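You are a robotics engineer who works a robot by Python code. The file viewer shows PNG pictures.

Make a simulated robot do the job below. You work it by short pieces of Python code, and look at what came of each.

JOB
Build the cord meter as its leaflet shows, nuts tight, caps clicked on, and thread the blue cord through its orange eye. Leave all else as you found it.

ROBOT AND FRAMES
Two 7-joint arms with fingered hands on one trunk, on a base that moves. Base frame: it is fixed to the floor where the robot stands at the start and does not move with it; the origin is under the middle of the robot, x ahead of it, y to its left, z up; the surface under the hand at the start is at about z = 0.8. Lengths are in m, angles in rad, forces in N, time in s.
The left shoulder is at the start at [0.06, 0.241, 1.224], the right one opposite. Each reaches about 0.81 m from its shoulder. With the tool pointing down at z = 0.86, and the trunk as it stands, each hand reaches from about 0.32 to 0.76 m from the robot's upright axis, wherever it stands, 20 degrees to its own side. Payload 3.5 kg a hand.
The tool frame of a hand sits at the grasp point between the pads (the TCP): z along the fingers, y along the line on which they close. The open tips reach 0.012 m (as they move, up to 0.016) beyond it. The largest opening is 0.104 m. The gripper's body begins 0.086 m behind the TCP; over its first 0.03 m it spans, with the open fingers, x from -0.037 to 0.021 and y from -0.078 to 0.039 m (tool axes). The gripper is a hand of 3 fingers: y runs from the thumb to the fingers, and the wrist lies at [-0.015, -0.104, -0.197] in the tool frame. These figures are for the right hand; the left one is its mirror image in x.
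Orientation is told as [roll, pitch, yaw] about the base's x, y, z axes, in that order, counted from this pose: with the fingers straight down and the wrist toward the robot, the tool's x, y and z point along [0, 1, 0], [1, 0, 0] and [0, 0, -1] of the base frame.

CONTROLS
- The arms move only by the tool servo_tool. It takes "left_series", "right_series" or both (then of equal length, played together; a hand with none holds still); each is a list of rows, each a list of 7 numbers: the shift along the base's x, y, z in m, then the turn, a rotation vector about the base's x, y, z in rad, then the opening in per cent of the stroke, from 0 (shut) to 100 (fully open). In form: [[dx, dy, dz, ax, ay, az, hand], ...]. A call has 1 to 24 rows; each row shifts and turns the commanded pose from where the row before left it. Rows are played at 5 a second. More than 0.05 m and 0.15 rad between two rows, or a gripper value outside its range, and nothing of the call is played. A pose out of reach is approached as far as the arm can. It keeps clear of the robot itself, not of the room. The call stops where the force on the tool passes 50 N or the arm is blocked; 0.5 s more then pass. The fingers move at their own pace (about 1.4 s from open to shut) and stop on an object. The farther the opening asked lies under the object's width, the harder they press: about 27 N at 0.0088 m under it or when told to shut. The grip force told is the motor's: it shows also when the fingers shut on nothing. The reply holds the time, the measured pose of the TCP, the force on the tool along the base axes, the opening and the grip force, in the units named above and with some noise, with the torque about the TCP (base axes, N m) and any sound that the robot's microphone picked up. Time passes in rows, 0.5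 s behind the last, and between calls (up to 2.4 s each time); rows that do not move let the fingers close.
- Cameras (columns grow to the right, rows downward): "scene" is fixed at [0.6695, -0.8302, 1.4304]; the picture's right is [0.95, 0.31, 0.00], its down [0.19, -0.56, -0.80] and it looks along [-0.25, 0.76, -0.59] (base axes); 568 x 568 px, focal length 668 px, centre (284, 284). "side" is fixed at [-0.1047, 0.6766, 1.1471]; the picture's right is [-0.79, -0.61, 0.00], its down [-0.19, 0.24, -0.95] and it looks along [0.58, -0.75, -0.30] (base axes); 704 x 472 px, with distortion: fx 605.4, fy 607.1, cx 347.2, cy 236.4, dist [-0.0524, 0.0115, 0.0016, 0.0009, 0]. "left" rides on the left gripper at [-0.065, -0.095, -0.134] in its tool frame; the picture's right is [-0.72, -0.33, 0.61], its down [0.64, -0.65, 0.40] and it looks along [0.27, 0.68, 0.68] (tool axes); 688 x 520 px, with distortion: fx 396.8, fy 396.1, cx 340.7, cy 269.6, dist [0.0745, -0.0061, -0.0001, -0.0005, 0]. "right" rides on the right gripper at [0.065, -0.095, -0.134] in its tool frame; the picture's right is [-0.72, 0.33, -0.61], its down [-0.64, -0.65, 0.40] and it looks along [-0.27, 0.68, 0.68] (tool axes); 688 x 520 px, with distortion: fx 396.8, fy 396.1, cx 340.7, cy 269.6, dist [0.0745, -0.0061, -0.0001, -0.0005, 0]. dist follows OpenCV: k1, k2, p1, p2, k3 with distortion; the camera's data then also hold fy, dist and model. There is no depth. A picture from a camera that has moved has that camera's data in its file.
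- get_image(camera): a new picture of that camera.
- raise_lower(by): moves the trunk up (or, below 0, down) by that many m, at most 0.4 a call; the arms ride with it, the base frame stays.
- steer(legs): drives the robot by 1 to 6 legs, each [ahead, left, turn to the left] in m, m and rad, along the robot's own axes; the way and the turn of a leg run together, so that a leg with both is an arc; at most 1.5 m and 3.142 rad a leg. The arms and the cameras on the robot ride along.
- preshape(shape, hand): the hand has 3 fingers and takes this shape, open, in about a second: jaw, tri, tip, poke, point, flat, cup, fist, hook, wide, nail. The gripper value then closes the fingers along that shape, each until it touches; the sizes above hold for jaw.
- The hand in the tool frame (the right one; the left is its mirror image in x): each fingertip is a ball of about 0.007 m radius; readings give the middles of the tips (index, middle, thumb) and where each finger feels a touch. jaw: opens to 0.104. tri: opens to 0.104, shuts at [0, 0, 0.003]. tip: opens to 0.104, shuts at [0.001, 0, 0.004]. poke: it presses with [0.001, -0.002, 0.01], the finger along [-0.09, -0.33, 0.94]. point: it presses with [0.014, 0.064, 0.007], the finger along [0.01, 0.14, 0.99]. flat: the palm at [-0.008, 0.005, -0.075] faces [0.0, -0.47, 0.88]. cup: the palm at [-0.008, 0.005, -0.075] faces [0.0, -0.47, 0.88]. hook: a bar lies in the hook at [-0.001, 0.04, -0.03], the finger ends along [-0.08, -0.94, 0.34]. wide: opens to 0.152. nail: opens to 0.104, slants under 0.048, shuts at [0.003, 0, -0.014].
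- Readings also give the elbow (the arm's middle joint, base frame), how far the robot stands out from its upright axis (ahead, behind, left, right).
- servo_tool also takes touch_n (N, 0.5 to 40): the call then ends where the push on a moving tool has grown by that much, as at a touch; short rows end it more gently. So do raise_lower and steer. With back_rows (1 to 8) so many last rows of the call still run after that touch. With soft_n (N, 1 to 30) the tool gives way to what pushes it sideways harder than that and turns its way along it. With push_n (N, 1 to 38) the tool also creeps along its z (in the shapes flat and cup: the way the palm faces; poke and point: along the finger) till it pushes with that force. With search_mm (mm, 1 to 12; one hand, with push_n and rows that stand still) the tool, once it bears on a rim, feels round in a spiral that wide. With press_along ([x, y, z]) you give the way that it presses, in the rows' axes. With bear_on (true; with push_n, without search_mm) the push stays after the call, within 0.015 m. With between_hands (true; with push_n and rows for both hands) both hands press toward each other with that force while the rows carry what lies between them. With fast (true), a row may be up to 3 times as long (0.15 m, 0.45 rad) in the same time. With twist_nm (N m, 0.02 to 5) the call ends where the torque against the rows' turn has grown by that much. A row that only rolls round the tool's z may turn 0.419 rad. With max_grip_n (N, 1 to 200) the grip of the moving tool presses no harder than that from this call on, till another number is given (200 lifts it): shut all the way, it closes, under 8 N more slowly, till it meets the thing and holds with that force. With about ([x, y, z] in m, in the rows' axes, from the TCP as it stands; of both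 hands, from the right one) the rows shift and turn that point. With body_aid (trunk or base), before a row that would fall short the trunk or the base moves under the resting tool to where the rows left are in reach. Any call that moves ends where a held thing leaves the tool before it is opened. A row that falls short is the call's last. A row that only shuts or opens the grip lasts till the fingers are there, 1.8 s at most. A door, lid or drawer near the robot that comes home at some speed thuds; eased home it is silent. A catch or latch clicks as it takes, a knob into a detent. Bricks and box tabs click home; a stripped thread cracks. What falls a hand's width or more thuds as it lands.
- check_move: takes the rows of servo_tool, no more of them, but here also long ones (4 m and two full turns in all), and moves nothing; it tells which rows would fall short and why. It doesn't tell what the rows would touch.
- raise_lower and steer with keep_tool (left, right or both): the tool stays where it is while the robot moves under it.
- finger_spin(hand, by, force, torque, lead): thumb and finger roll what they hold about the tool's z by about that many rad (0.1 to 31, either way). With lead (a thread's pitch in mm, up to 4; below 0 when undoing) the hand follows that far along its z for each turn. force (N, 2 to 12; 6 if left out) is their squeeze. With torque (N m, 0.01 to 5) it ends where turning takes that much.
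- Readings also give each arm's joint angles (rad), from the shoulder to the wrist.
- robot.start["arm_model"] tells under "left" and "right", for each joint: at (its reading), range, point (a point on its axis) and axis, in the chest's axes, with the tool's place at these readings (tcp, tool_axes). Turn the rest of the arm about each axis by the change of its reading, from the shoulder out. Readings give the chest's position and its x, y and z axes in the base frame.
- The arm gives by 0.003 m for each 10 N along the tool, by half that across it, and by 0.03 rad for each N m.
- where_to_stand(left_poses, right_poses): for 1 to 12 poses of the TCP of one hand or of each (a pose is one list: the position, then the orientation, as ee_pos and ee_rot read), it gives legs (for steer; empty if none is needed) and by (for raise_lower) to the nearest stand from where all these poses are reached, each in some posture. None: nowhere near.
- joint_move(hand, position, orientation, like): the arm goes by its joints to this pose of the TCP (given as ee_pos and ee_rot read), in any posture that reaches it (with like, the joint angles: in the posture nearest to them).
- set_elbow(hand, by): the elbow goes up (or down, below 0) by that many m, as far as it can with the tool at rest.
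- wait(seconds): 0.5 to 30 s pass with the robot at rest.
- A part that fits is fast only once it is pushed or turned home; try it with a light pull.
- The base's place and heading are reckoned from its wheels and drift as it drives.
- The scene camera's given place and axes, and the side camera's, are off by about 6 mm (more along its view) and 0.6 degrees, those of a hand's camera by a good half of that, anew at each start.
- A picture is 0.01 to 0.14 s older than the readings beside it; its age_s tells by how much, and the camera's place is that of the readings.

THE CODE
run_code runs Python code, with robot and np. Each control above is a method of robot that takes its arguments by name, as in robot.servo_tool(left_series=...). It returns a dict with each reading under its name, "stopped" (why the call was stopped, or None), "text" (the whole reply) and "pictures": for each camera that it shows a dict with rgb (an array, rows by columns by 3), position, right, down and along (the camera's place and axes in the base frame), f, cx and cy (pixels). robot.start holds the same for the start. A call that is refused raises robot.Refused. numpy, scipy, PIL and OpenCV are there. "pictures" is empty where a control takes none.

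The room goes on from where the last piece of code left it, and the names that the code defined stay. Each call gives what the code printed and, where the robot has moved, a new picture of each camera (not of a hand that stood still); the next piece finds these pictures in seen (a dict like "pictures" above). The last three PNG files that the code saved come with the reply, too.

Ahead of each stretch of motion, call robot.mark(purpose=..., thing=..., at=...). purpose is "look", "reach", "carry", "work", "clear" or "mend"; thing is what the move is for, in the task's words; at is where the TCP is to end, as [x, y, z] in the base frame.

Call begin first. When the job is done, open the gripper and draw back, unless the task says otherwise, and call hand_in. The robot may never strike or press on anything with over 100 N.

Request:
begin()

```text
The code runs in /workdir/runs/start0.
time: 0.0
left_ee_pos: [0.4378, 0.142, 0.9779]
left_ee_rot: [-0.001, 0.0, 0.0]
left_force: [0.3, -0.2, 0.6]
left_torque: [0.04, 0.02, -0.01]
left_width: 0.1036
left_grip_force: 0.0
left_shape: jaw
left_fingertips: [[-0.0053, 0.0573, 0.003], [0.0111, 0.0594, 0.004], [-0.0003, -0.0595, 0.0022]]
left_joint angles: [0.431, -0.07, -0.297, 2.307, -0.173, -2.005, 0.188]
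left_elbow: [0.1812, 0.2099, 0.9478]
right_ee_pos: [0.4532, -0.2002, 1.0196]
right_ee_rot: [0.0, -0.001, 0.0]
right_force: [-0.3, 0.5, -0.9]
right_torque: [0.01, -0.02, 0.05]
right_width: 0.1036
right_grip_force: 0.0
right_shape: jaw
right_fingertips: [[0.0062, 0.058, 0.0035], [-0.0106, 0.059, 0.0039], [0.0003, -0.0595, 0.0018]]
right_joint angles: [0.703, 0.473, -0.393, 2.297, 0.457, -2.007, 0.663]
right_elbow: [0.2342, -0.3652, 1.011]
trunk travel left (down, up): [-0.32, 0.434]
robot x, y, heading: [0.003, 0.0014, 0.005]
stands out: [0.53, 0.24, 0.297, 0.438]
chest position: [0.0403, 0.0005, 1.2252]
chest axes: [[0.9937, 0.0, -0.1119], [0.0, 1.0, 0.0], [0.1119, 0.0, 0.9937]]
at 0 s; pictures: scene, right, left, side
```

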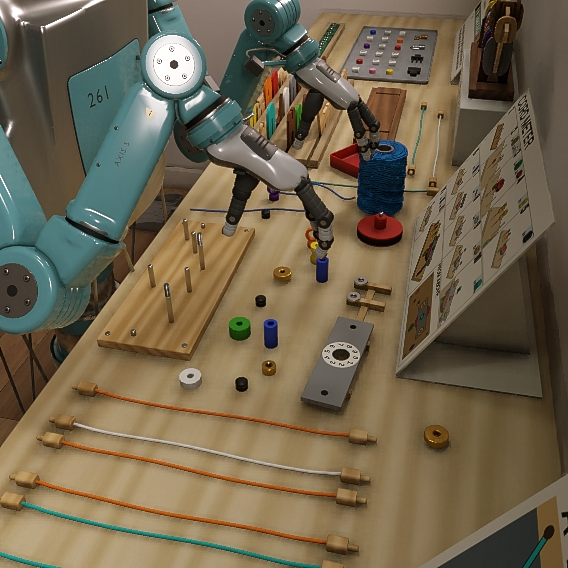

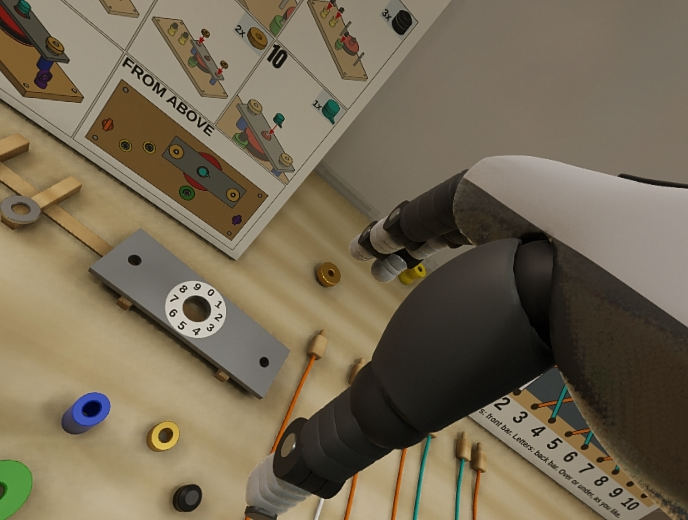

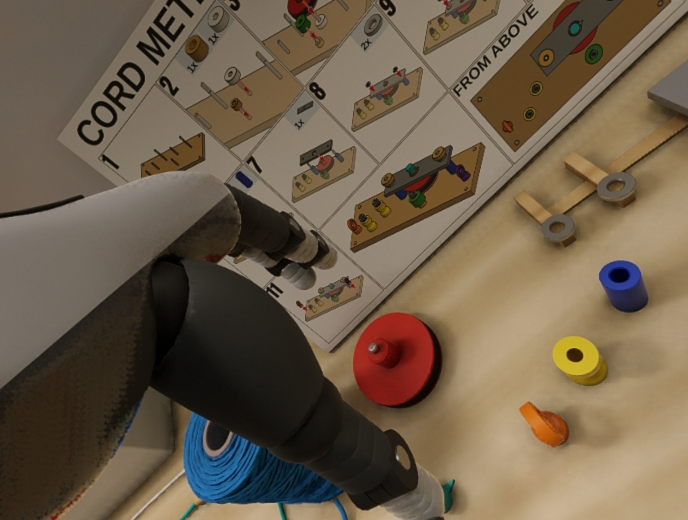

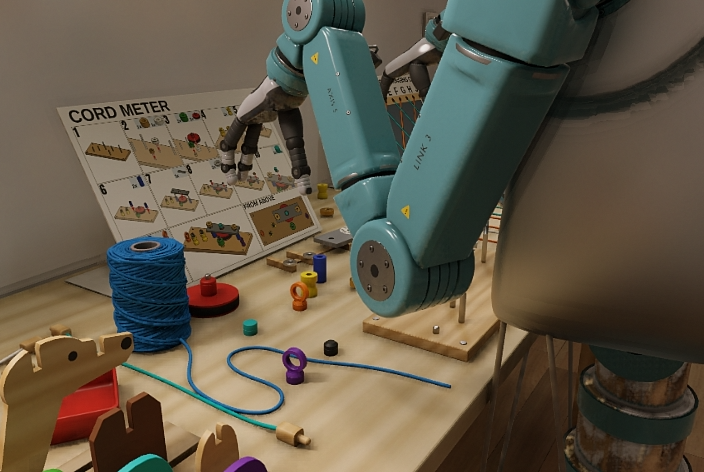

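```python
import numpy as np, cv2, os
from PIL import Image
print(os.getcwd())
print(robot.start.keys())
for k,v in robot.start['pictures'].items():
    print(k,{a:(b if a!='rgb' else b.shape) for a,b in v.items()})
print(robot.start['arm_model'])
def save(img,name,box=None,s=1):
    if isinstance(img,dict): img=img['rgb']
    im=Image.fromarray(np.asarray(img).astype(np.uint8))
    if box: im=im.crop(box)
    if s!=1: im=im.resize((int(im.width*s),int(im.height*s)),Image.LANCZOS)
    im.save(name)
P0=robot.start['pictures']
save(P0['scene'],'a.png',(60,120,460,470),3)
save(P0['side'],'b.png',(50,80,380,300),4)
save(P0['left'],'c.png',(50,0,688,380),2)
```

```text
/workdir/runs/start0
dict_keys(['stopped', 'text', 'time', 'left_ee_pos', 'left_ee_rot', 'left_force', 'left_torque', 'left_width', 'left_grip_force', 'left_shape', 'left_fingertips', 'left_joint angles', 'left_elbow', 'right_ee_pos', 'right_ee_rot', 'right_force', 'right_torque', 'right_width', 'right_grip_force', 'right_shape', 'right_fingertips', 'right_joint angles', 'right_elbow', 'trunk travel left (down, up)', 'robot x, y, heading', 'stands out', 'chest position', 'chest axes', 'pictures', 'arm_model'])
scene {'position': array([ 0.6695, -0.8302,  1.4304]), 'right': array([0.9492, 0.3146, 0.    ]), 'down': array([ 0.1871, -0.5646, -0.8039]), 'along': array([-0.2529,  0.7631, -0.5947]), 'f': 667.8, 'cx': 284.0, 'cy': 284.0, 'age_s': 0.033, 'rgb': (568, 568, 3)}
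right {'position': array([ 0.3599, -0.1374,  1.154 ]), 'right': array([ 0.3276, -0.7187,  0.6134]), 'down': array([-0.6509, -0.6422, -0.4048]), 'along': array([ 0.6849, -0.2666, -0.6781]), 'f': 396.8, 'cx': 340.7, 'cy': 269.6, 'fy': 396.1, 'dist': array([ 0.0745, -0.0061, -0.0001, -0.0005,  0.    ]), 'model': 'radial', 'age_s': 0.016, 'rgb': (520, 688, 3)}
left {'position': array([0.3406, 0.0763, 1.1109]), 'right': array([-0.3252, -0.7191, -0.614 ]), 'down': array([-0.6534,  0.6403, -0.4038]), 'along': array([ 0.6836,  0.2698, -0.6782]), 'f': 396.8, 'cx': 340.7, 'cy': 269.6, 'fy': 396.1, 'dist': array([ 0.0745, -0.0061, -0.0001, -0.0005,  0.    ]), 'model': 'radial', 'age_s': 0.037, 'rgb': (520, 688, 3)}
side {'position': array([-0.1047,  0.6766,  1.1471]), 'right': array([-0.7898, -0.6133,  0.    ]), 'down': array([-0.1852,  0.2385, -0.9533]), 'along': array([ 0.5847, -0.753 , -0.302 ]), 'f': 605.4, 'cx': 347.2, 'cy': 236.4, 'fy': 607.1, 'dist': array([-0.0524,  0.0115,  0.0016,  0.0009,  0.    ]), 'model': 'radial', 'age_s': 0.018, 'rgb': (472, 704, 3)}
{'left': {'at': [0.43075, -0.06912, -0.29618, 2.30645, -0.17314, -2.00486, 0.18797], 'range': [[-1.15192, 2.96706], [-0.40143, 2.56563], [-2.56563, 2.56563], [0.03491, 2.51327], [-2.86234, 2.86234], [-2.00713, 2.00713], [-3.00197, 3.00197]], 'point': [[0.02, 0.1735, 0.0], [0.02, 0.2405, 0.0], [0.0577, 0.2343, -0.082], [0.1704, 0.2113, -0.2614], [0.2278, 0.1891, -0.1908], [0.2956, 0.157, -0.0171], [0.3334, 0.157, -0.057]], 'axis': [[0.0, -1.0, 0.0], [0.9086, 0.0, 0.4176], [-0.4166, 0.0691, 0.9065], [-0.2929, -0.9542, -0.0619], [-0.3584, 0.1696, -0.918], [-0.1358, -0.9824, -0.1284], [-0.6872, 0.0, 0.7265]], 'slides': [False, False, False, False, False, False, False], 'tcp': [0.4214, 0.1419, -0.2014], 'tool_axes': [[0.0, 1.0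, 0.0], [0.9937, 0.0, 0.1116], [0.1116, 0.0, -0.9937]]}, 'right': {'at': [0.70372, 0.47281, -0.39287, 2.2972, 0.4564, -2.0073, 0.66235], 'range': [[-1.15192, 2.96706], [-0.40143, 2.56563], [-2.56563, 2.56563], [0.03491, 2.51327], [-2.86234, 2.86234], [-2.00713, 2.00713], [-3.00197, 3.00197]], 'point': [[0.02, -0.1735, 0.0], [0.02, -0.2405, 0.0], [0.0721, -0.2817, -0.0614], [0.2172, -0.3681, -0.1914], [0.2655, -0.3217, -0.126], [0.3087, -0.2162, 0.0252], [0.3466, -0.2162, -0.0148]], 'axis': [[0.0, -1.0, 0.0], [-0.7625, 0.0, -0.647], [0.576, -0.4555, -0.6788], [0.0196, -0.8224, 0.5685], [0.2283, 0.5573, 0.7983], [0.4467, -0.7885, 0.4227], [0.6874, 0.0, -0.7263]], 'slides': [False, False, False, False, False, False, False], 'tcp': [0.4346, -0.2011, -0.1591], 'tool_axes': [[0.0, 1.0, 0.0001], [0.9937, 0.0, 0.1119], [0.1119, 0.0001, -0.9937]]}}
at 0 s; pictures: a.png, b.png, c.png
```

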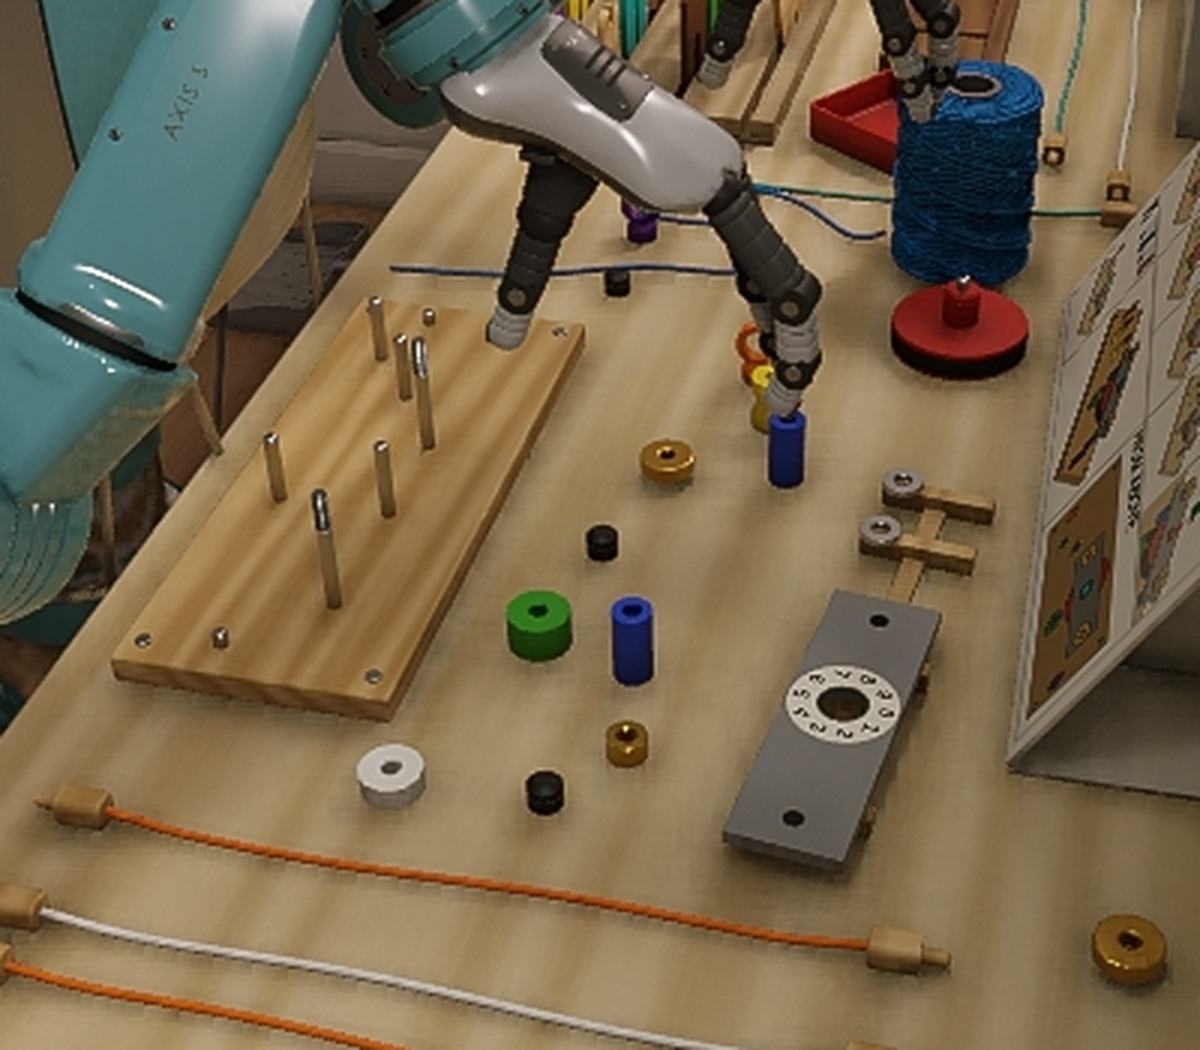

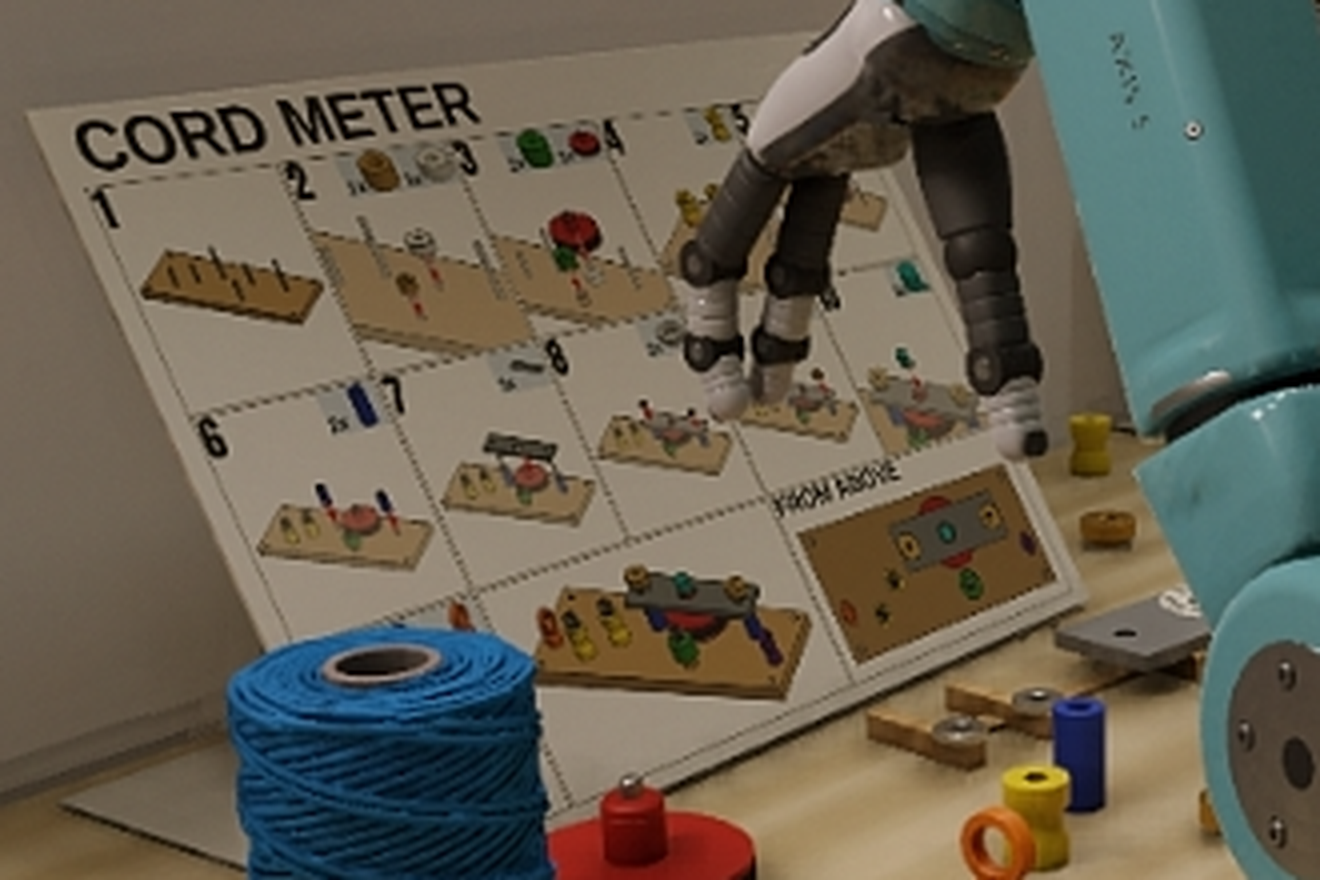

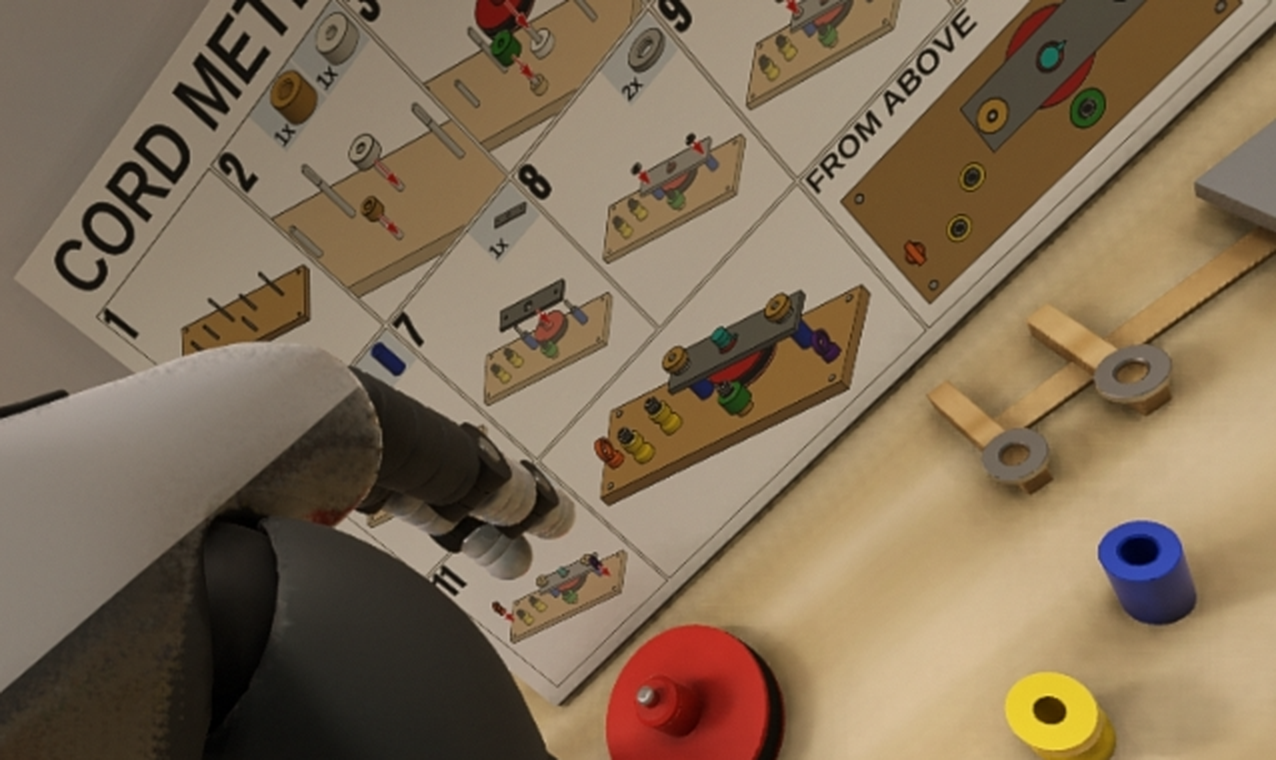

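```python
from scipy.spatial.transform import Rotation as Rot
def Kd(c):
    K=np.array([[c['f'],0,c['cx']],[0,c.get('fy',c['f']),c['cy']],[0,0,1.]])
    d=np.array(c.get('dist',np.zeros(5)),float)
    return K,d
def Rc(c): return np.array([c['right'],c['down'],c['along']],float)
def proj(c,P):
    P=np.atleast_2d(np.array(P,float)); K,d=Kd(c)
    X=(P-c['position'])@Rc(c).T
    x=X[:,0]/X[:,2]; y=X[:,1]/X[:,2]; r2=x*x+y*y
    k=1+d[0]*r2+d[1]*r2*r2+d[4]*r2**3
    xd=x*k+2*d[2]*x*y+d[3]*(r2+2*x*x); yd=y*k+d[2]*(r2+2*y*y)+2*d[3]*x*y
    return np.stack([K[0,0]*xd+K[0,2],K[1,1]*yd+K[1,2]],1)
def ray(c,uv):
    K,d=Kd(c)
    p=cv2.undistortPoints(np.array(uv,float).reshape(-1,1,2),K,d).reshape(-1,2)
    v=np.c_[p,np.ones(len(p))]@Rc(c)
    v/=np.linalg.norm(v,axis=1)[:,None]
    return v[0] if len(v)==1 else v
def onz(c,uv,z):
    v=ray(c,uv); o=np.array(c['position'])
    if v.ndim==1: return o+v*(z-o[2])/v[2]
    return o+v*((z-o[2])/v[:,2])[:,None]
def tri(obs):
    A=np.zeros((3,3));b=np.zeros(3)
    for c,uv in obs:
        v=ray(c,uv);M=np.eye(3)-np.outer(v,v);A+=M;b+=M@c['position']
    p=np.linalg.solve(A,b)
    return p,[np.round(proj(c,p)[0]-uv,1) for c,uv in obs]
np.set_printoptions(precision=4,suppress=True,linewidth=160)
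S,D,L,R=P0['scene'],P0['side'],P0['left'],P0['right']
# leaflet corners
print(tri([(D,(56.5,107.5)),(L,(57.5,139))]))
print(tri([(D,(321,231)),(R,(236,260)),(S,(396,375))]))
def avg(cam,n=6):
    ims=[];c=None
    for i in range(n):
        r=robot.get_image(camera=cam); c=r['pictures'][cam]; ims.append(c['rgb'].astype(float))
    c=dict(c); c['rgb']=np.mean(ims,0).round().astype(np.uint8); return c
r=robot.get_image(camera='right'); print(r.keys(), r['text'])
save(R,'a.png',(0,0,450,270),3)
save(S,'b.png',(380,80,568,400),4)
```

```text
(array([0.717 , 0.2655, 1.0681]), [array([0.2, 0.8]), array([-1.3, -0.8])])
(array([ 0.6129, -0.1672,  0.8058]), [array([0.4, 0.8]), array([0.2, 5.2]), array([ 4. , -3.3])])
dict_keys(['stopped', 'text', 'taken', 'pictures']) taken
at 0 s; pictures: a.png, b.png
```

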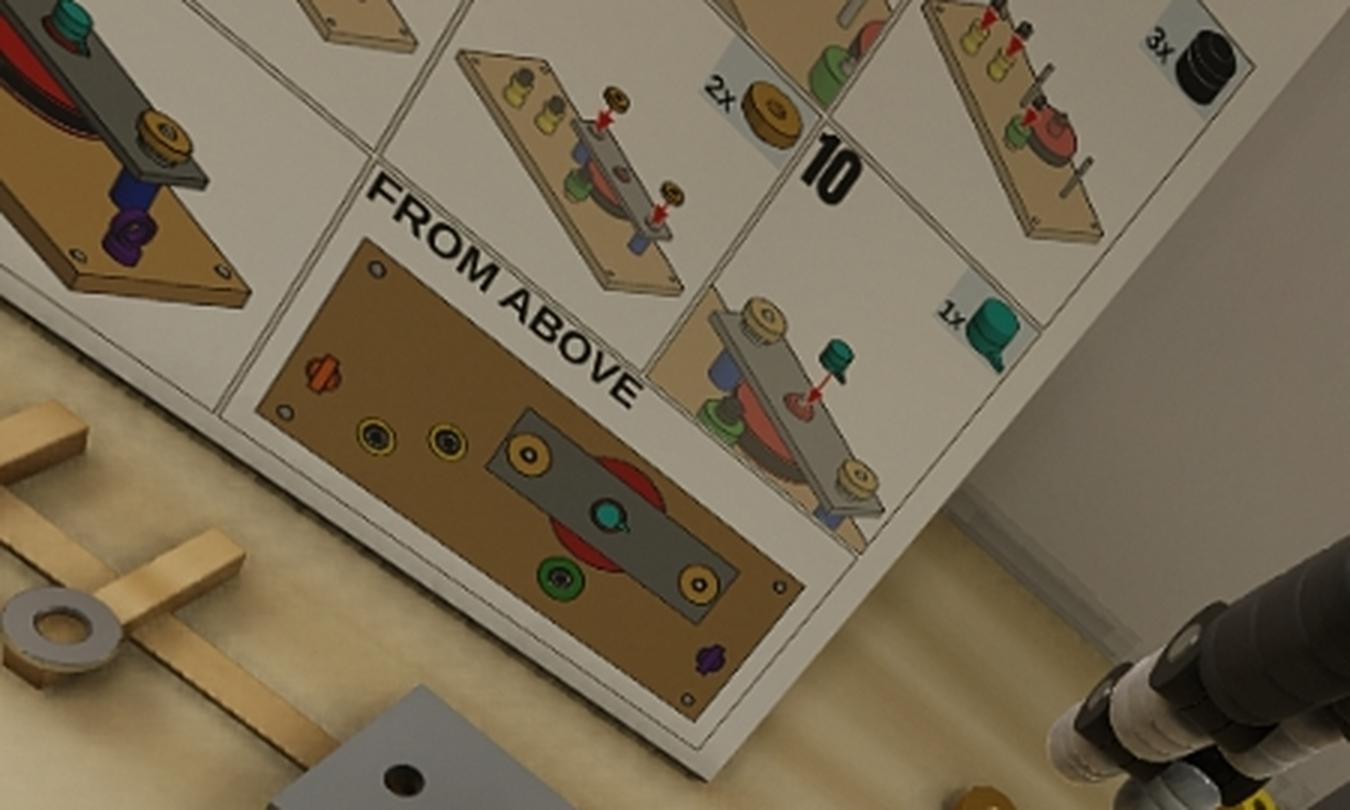

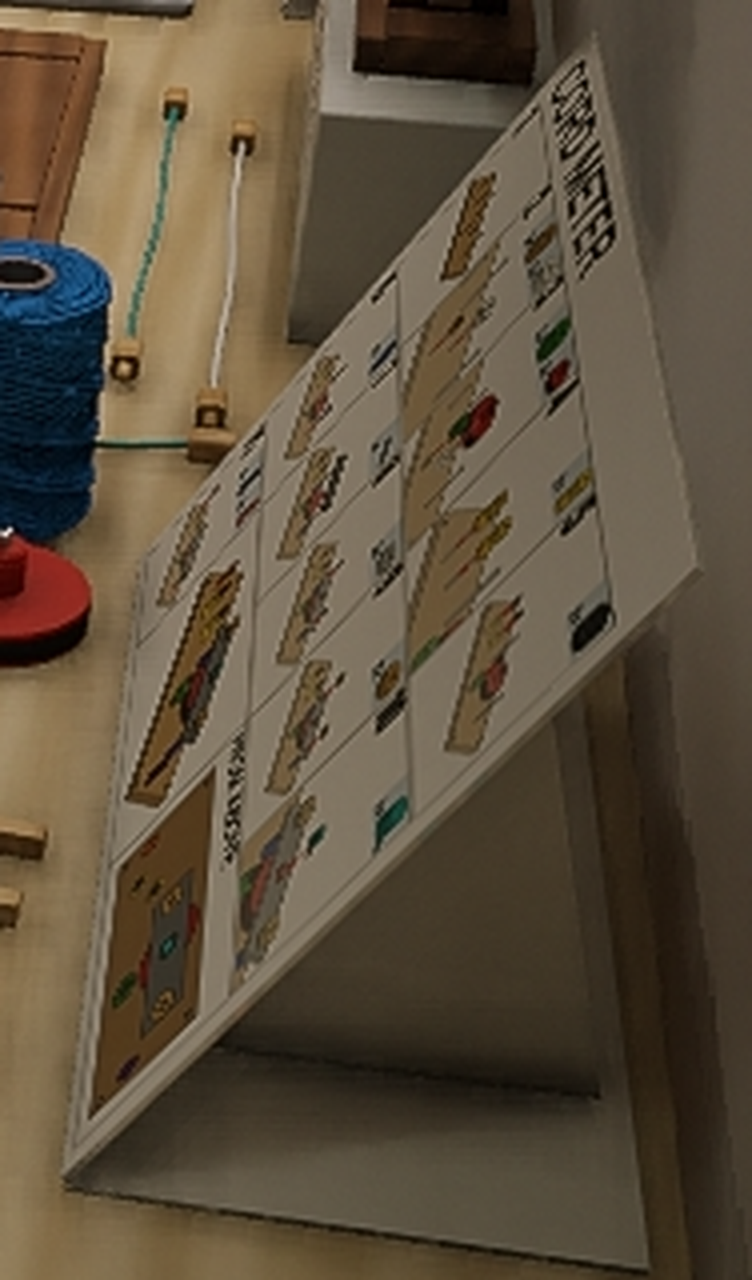

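```python
S=avg('scene',8);D=avg('side',8);L=avg('left',6);R=avg('right',6)
S0,D0,L0,R0=S,D,L,R
bl=onz(L,(331,351),0.803); br=onz(R,(236,260),0.803); tl=np.array([0.717,0.2655,1.0681])
print(bl,br, tri([(L,(331,351)),(S,(413,224))]))
def rect(c,o,ex,ey,w,h,res):
    u,v=np.meshgrid(np.arange(int(w/res))*res,np.arange(int(h/res))*res)
    P=o+u[...,None]*ex+v[...,None]*ey
    uv=proj(c,P.reshape(-1,3)).reshape(u.shape+(2,)).astype(np.float32)
    return cv2.remap(c['rgb'],uv[...,0],uv[...,1],cv2.INTER_CUBIC)
ex=(br-bl)/np.linalg.norm(br-bl); ey=bl-tl; ey-=ex*(ey@ex); H=np.linalg.norm(ey); ey/=H
W=np.linalg.norm(br-bl); print(W,H,ex,ey)
o=bl-ey*H
for c,n in ((L,'a'),(R,'b'),(S,'c')):
    save(rect(c,o-0.01*ex-0.01*ey,ex,ey,W+0.03,H+0.02,0.0003),n+'.png')
```

```text
[0.5708 0.249  0.803 ] [ 0.62   -0.1639  0.803 ] (array([0.5681, 0.2467, 0.7949]), [array([7.3, 2.8]), array([ 3.2, -3.3])])
0.4158231936461735 0.30320064987948425 [ 0.1185 -0.993   0.    ] [-0.4819 -0.0575 -0.8743]
at 0 s; pictures: a.png, b.png, c.png
```

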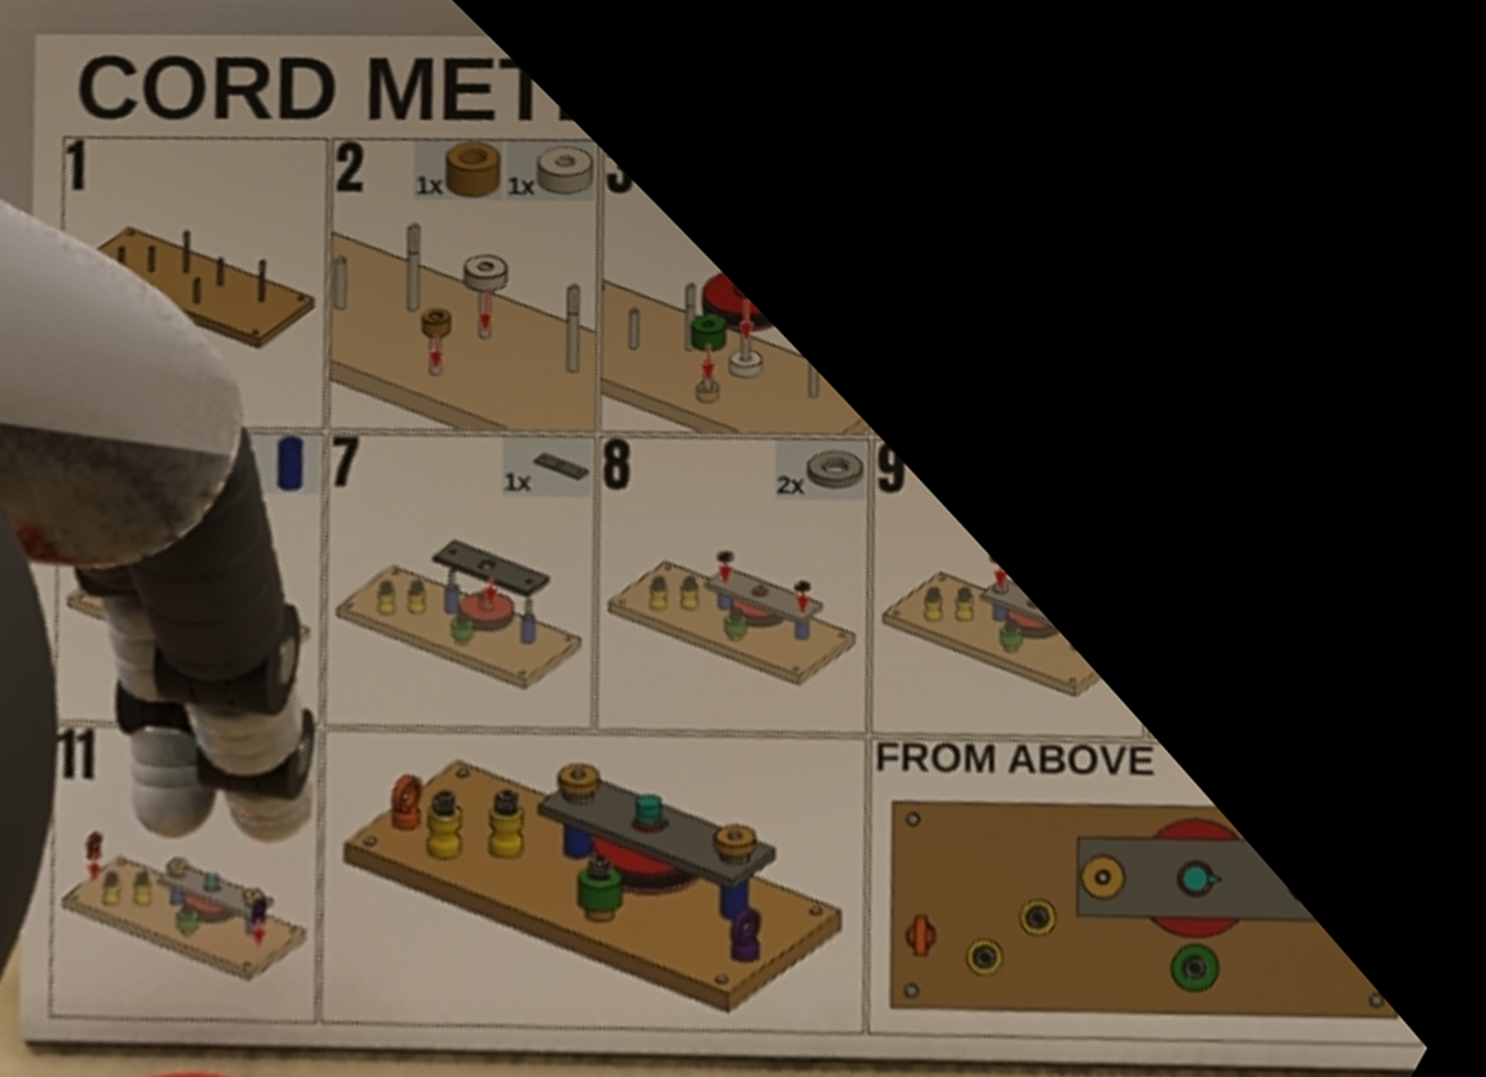

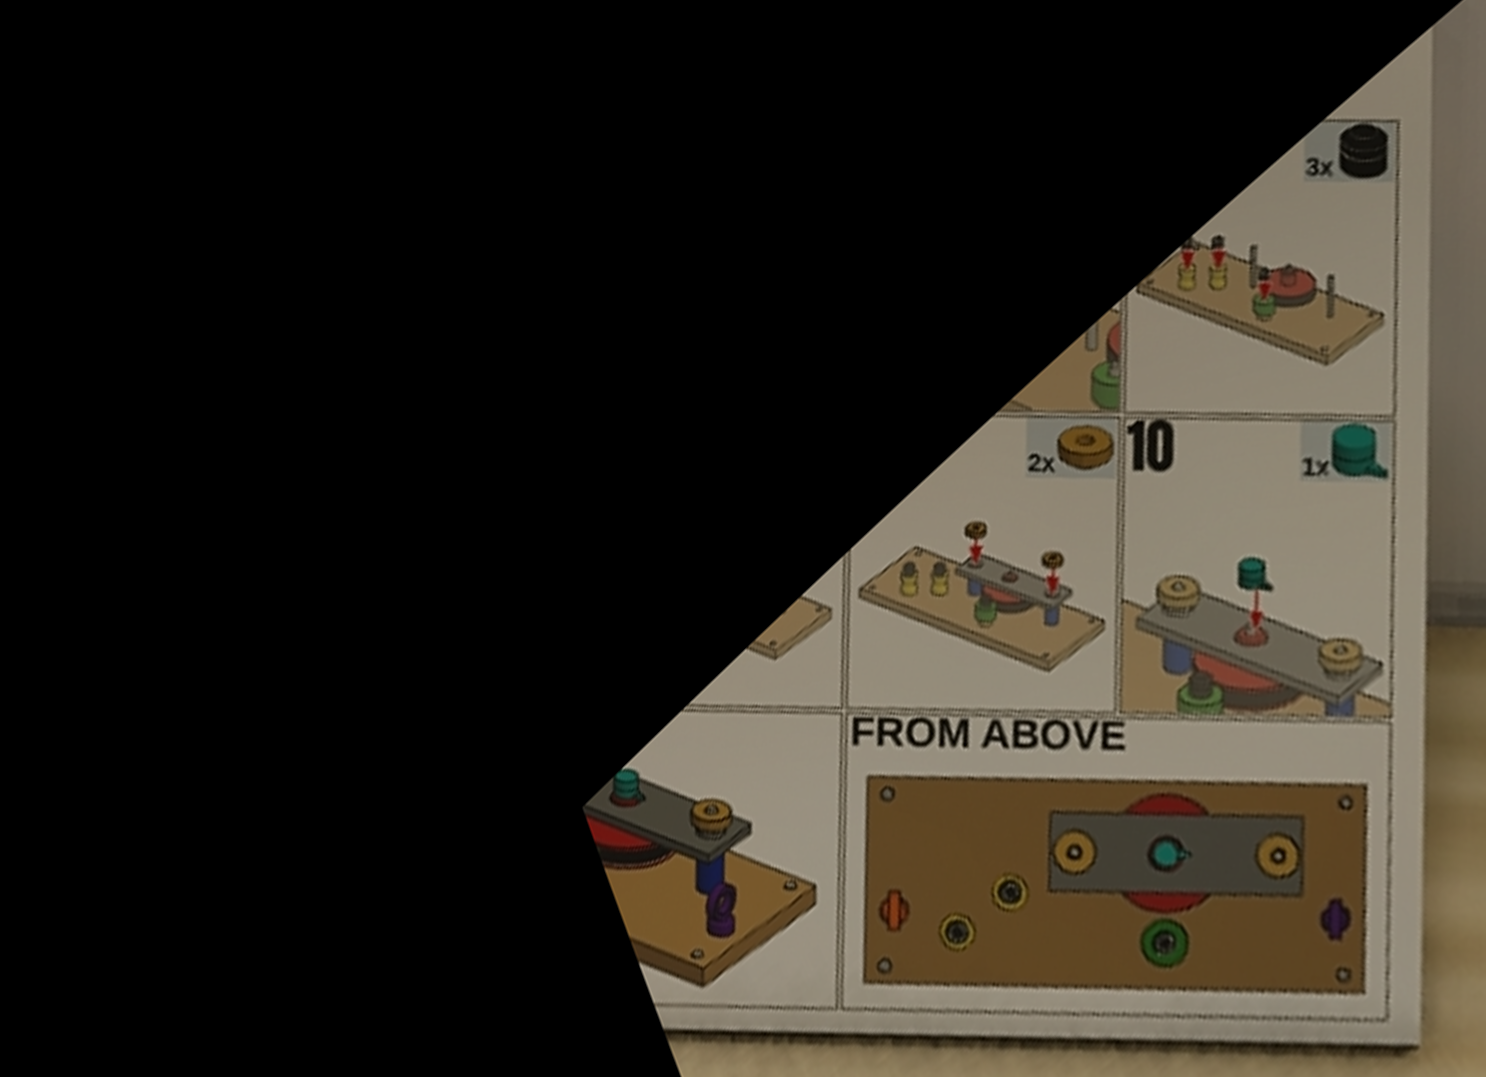

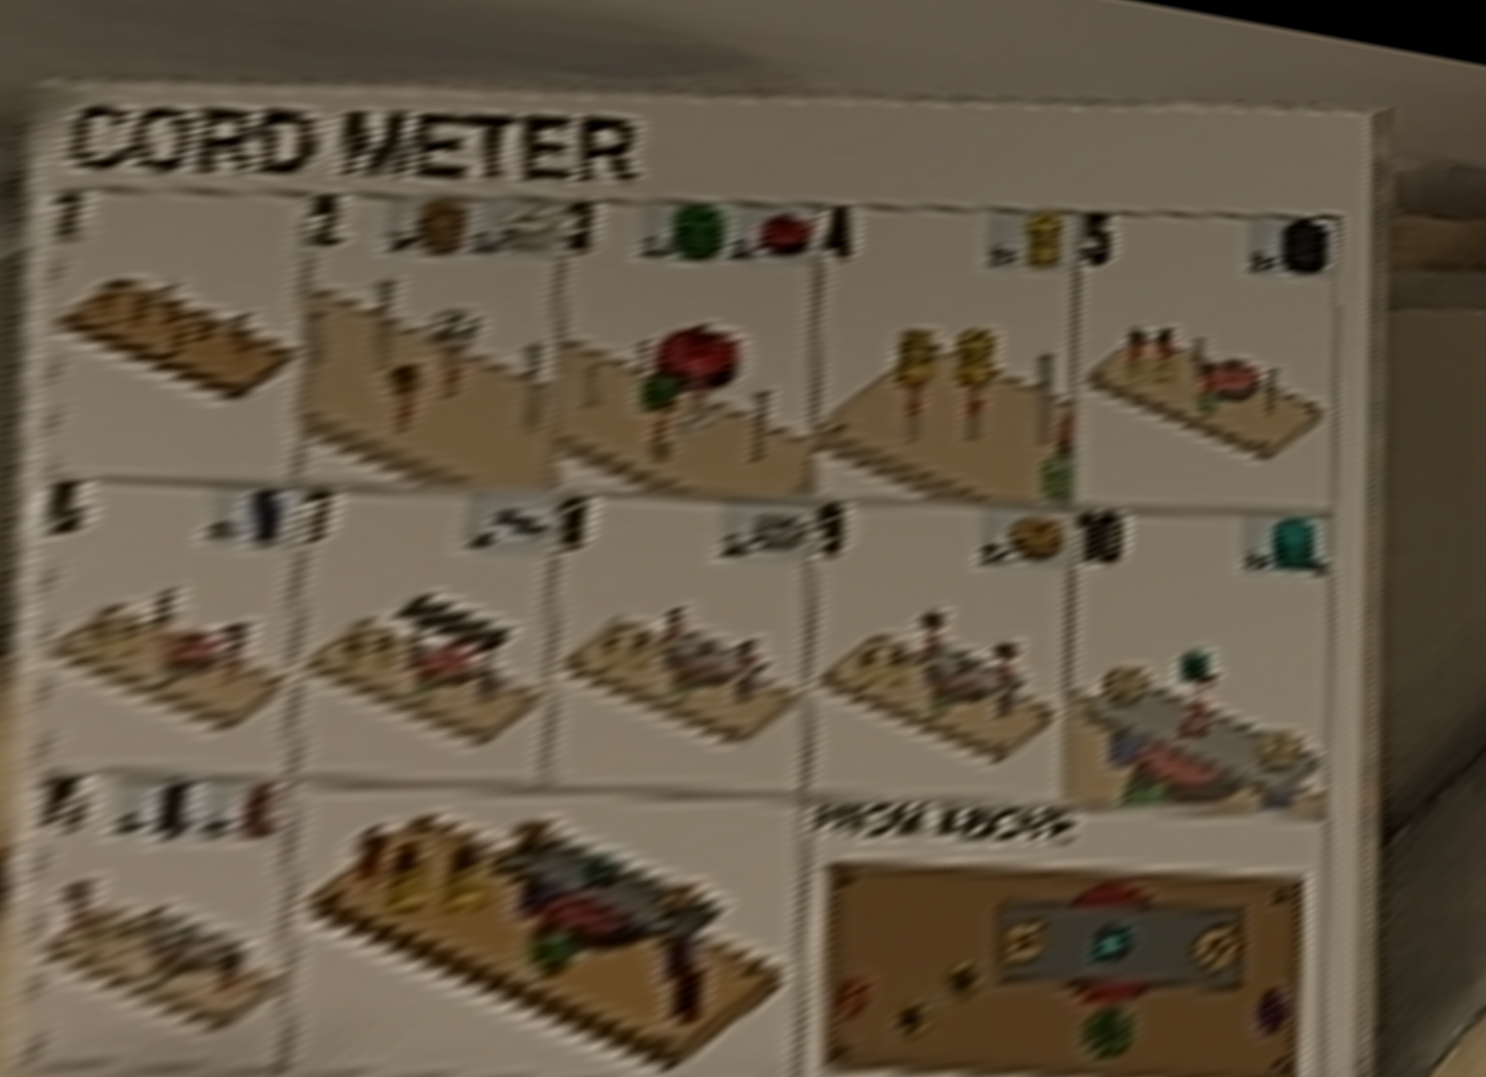

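```python
from PIL import ImageDraw
def crop(c,name,box,s,pts=None,grid=10,gamma=1.0):
    img=c['rgb'] if isinstance(c,dict) else c
    if gamma!=1: img=(255*(img/255.)**gamma).astype(np.uint8)
    x0,y0,x1,y1=[int(round(b)) for b in box]
    im=Image.fromarray(img).crop((x0,y0,x1,y1)).resize(((x1-x0)*s,(y1-y0)*s),Image.BICUBIC)
    d=ImageDraw.Draw(im)
    if grid:
        for x in range((x0//grid+1)*grid,x1,grid):
            X=(x-x0+.5)*s; d.line([(X,0),(X,6)],fill=(255,255,0)); d.text((X-8,8),str(x),fill=(255,255,0))
        for y in range((y0//grid+1)*grid,y1,grid):
            Y=(y-y0+.5)*s; d.line([(0,Y),(6,Y)],fill=(255,255,0)); d.text((8,Y-5),str(y),fill=(255,255,0))
    if pts is not None:
        for p in np.atleast_2d(pts):
            X=(p[0]-x0+.5)*s;Y=(p[1]-y0+.5)*s
            d.ellipse([X-1.5,Y-1.5,X+1.5,Y+1.5],fill=(0,255,255))
    if name: im.save(name)
    return im
crop(S,'a.png',(90,180,290,400),6,gamma=0.8)
crop(S,'b.png',(230,180,450,450),5,gamma=0.8)
crop(D,'c.png',(170,170,510,430),4,grid=20,gamma=0.8)
```

```text
at 0 s; pictures: a.png, b.png, c.png
```

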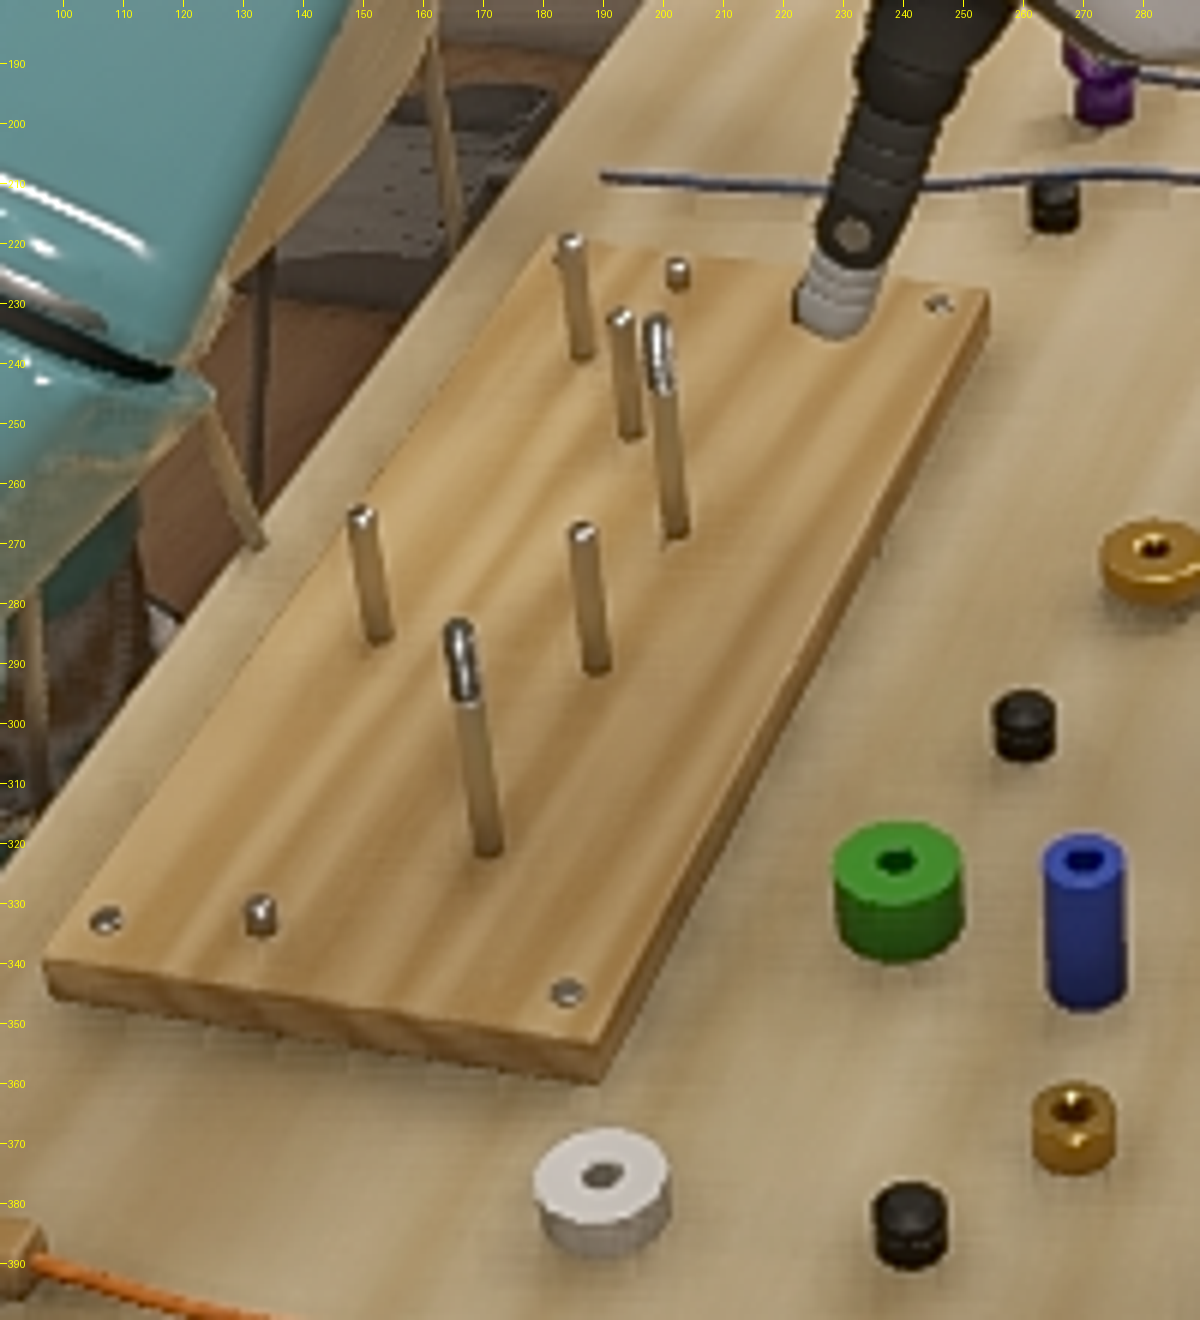

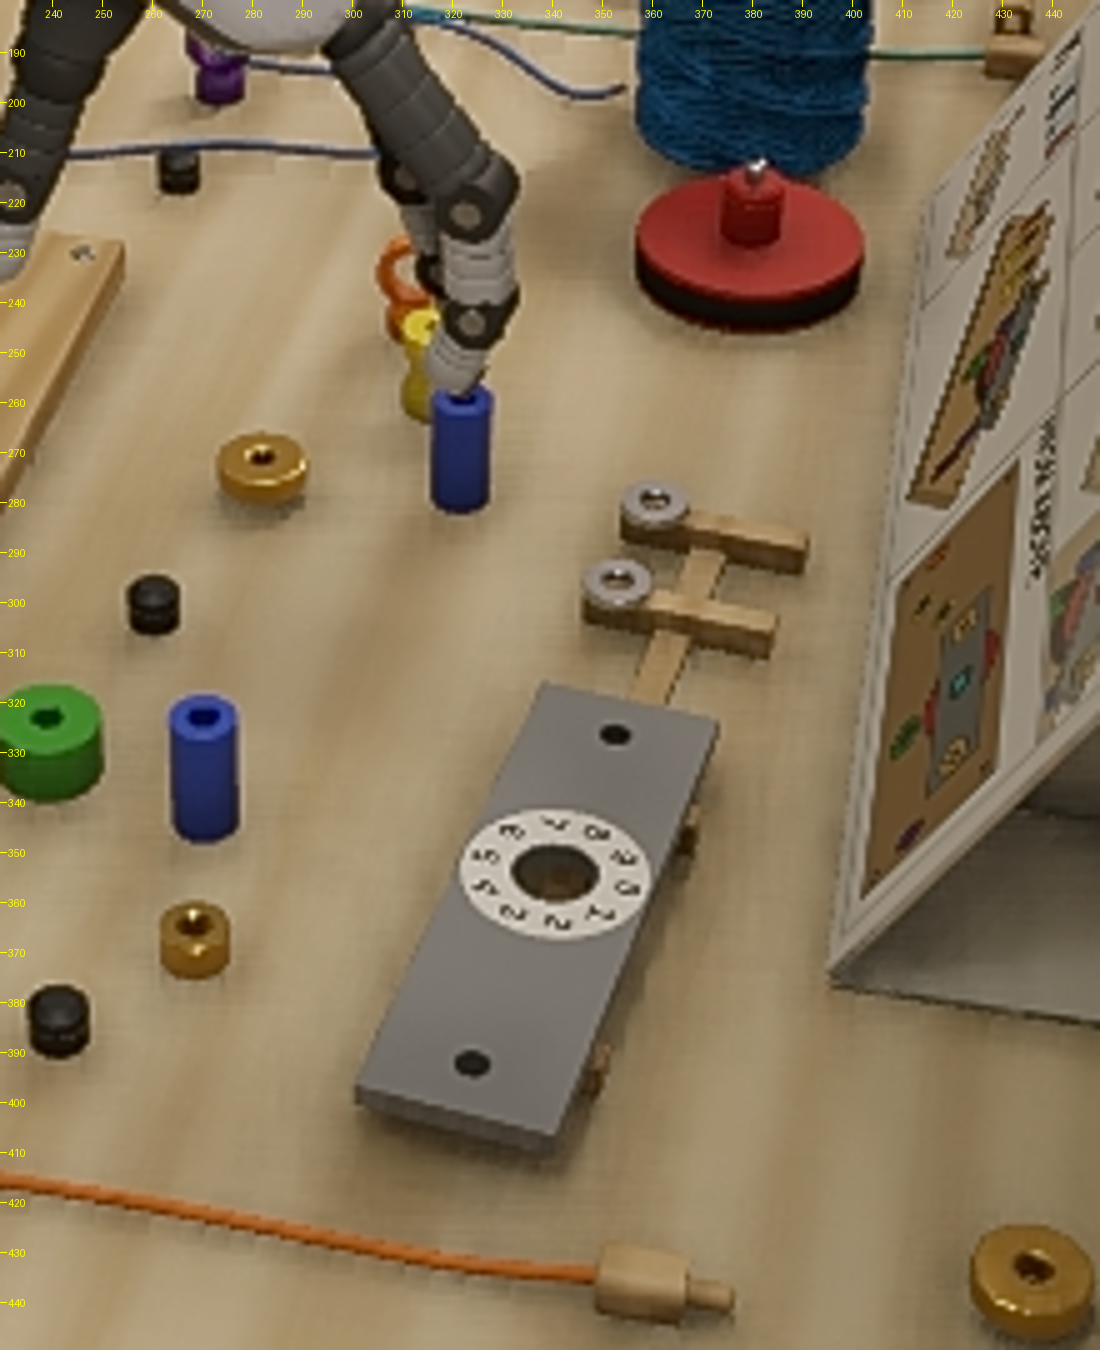

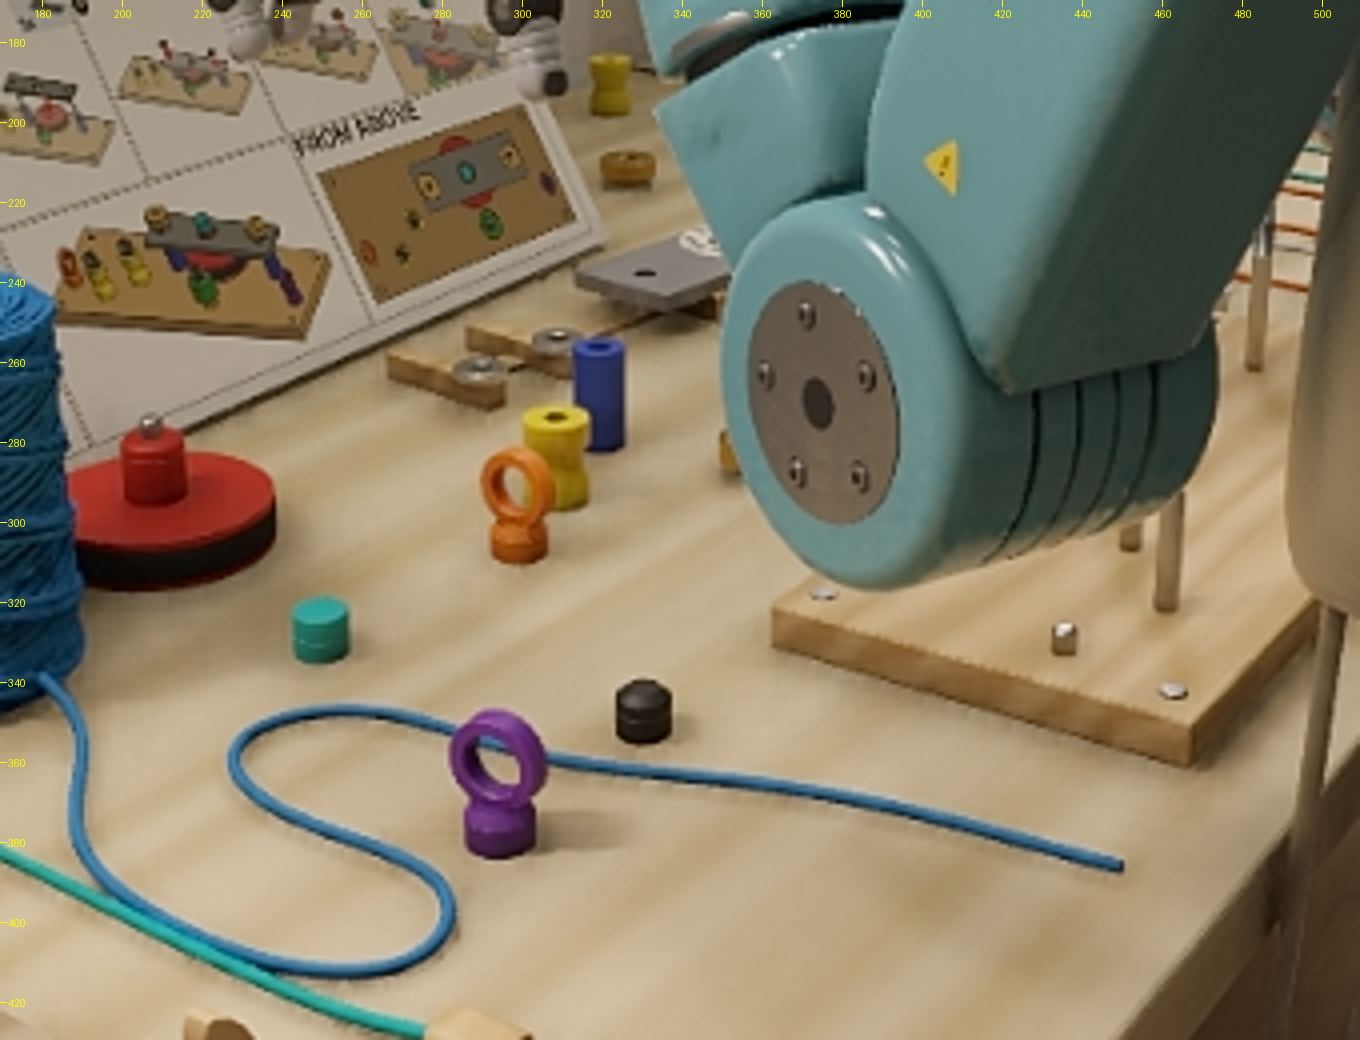

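```python
crop(R,'a.png',(0,180,350,520),4,grid=20,gamma=0.8)
crop(L,'b.png',(330,60,688,520),3,grid=20,gamma=0.8)
crop(R,'c.png',(290,220,460,340),7,grid=10,gamma=0.7)
```

```text
at 0 s; pictures: a.png, b.png, c.png
```

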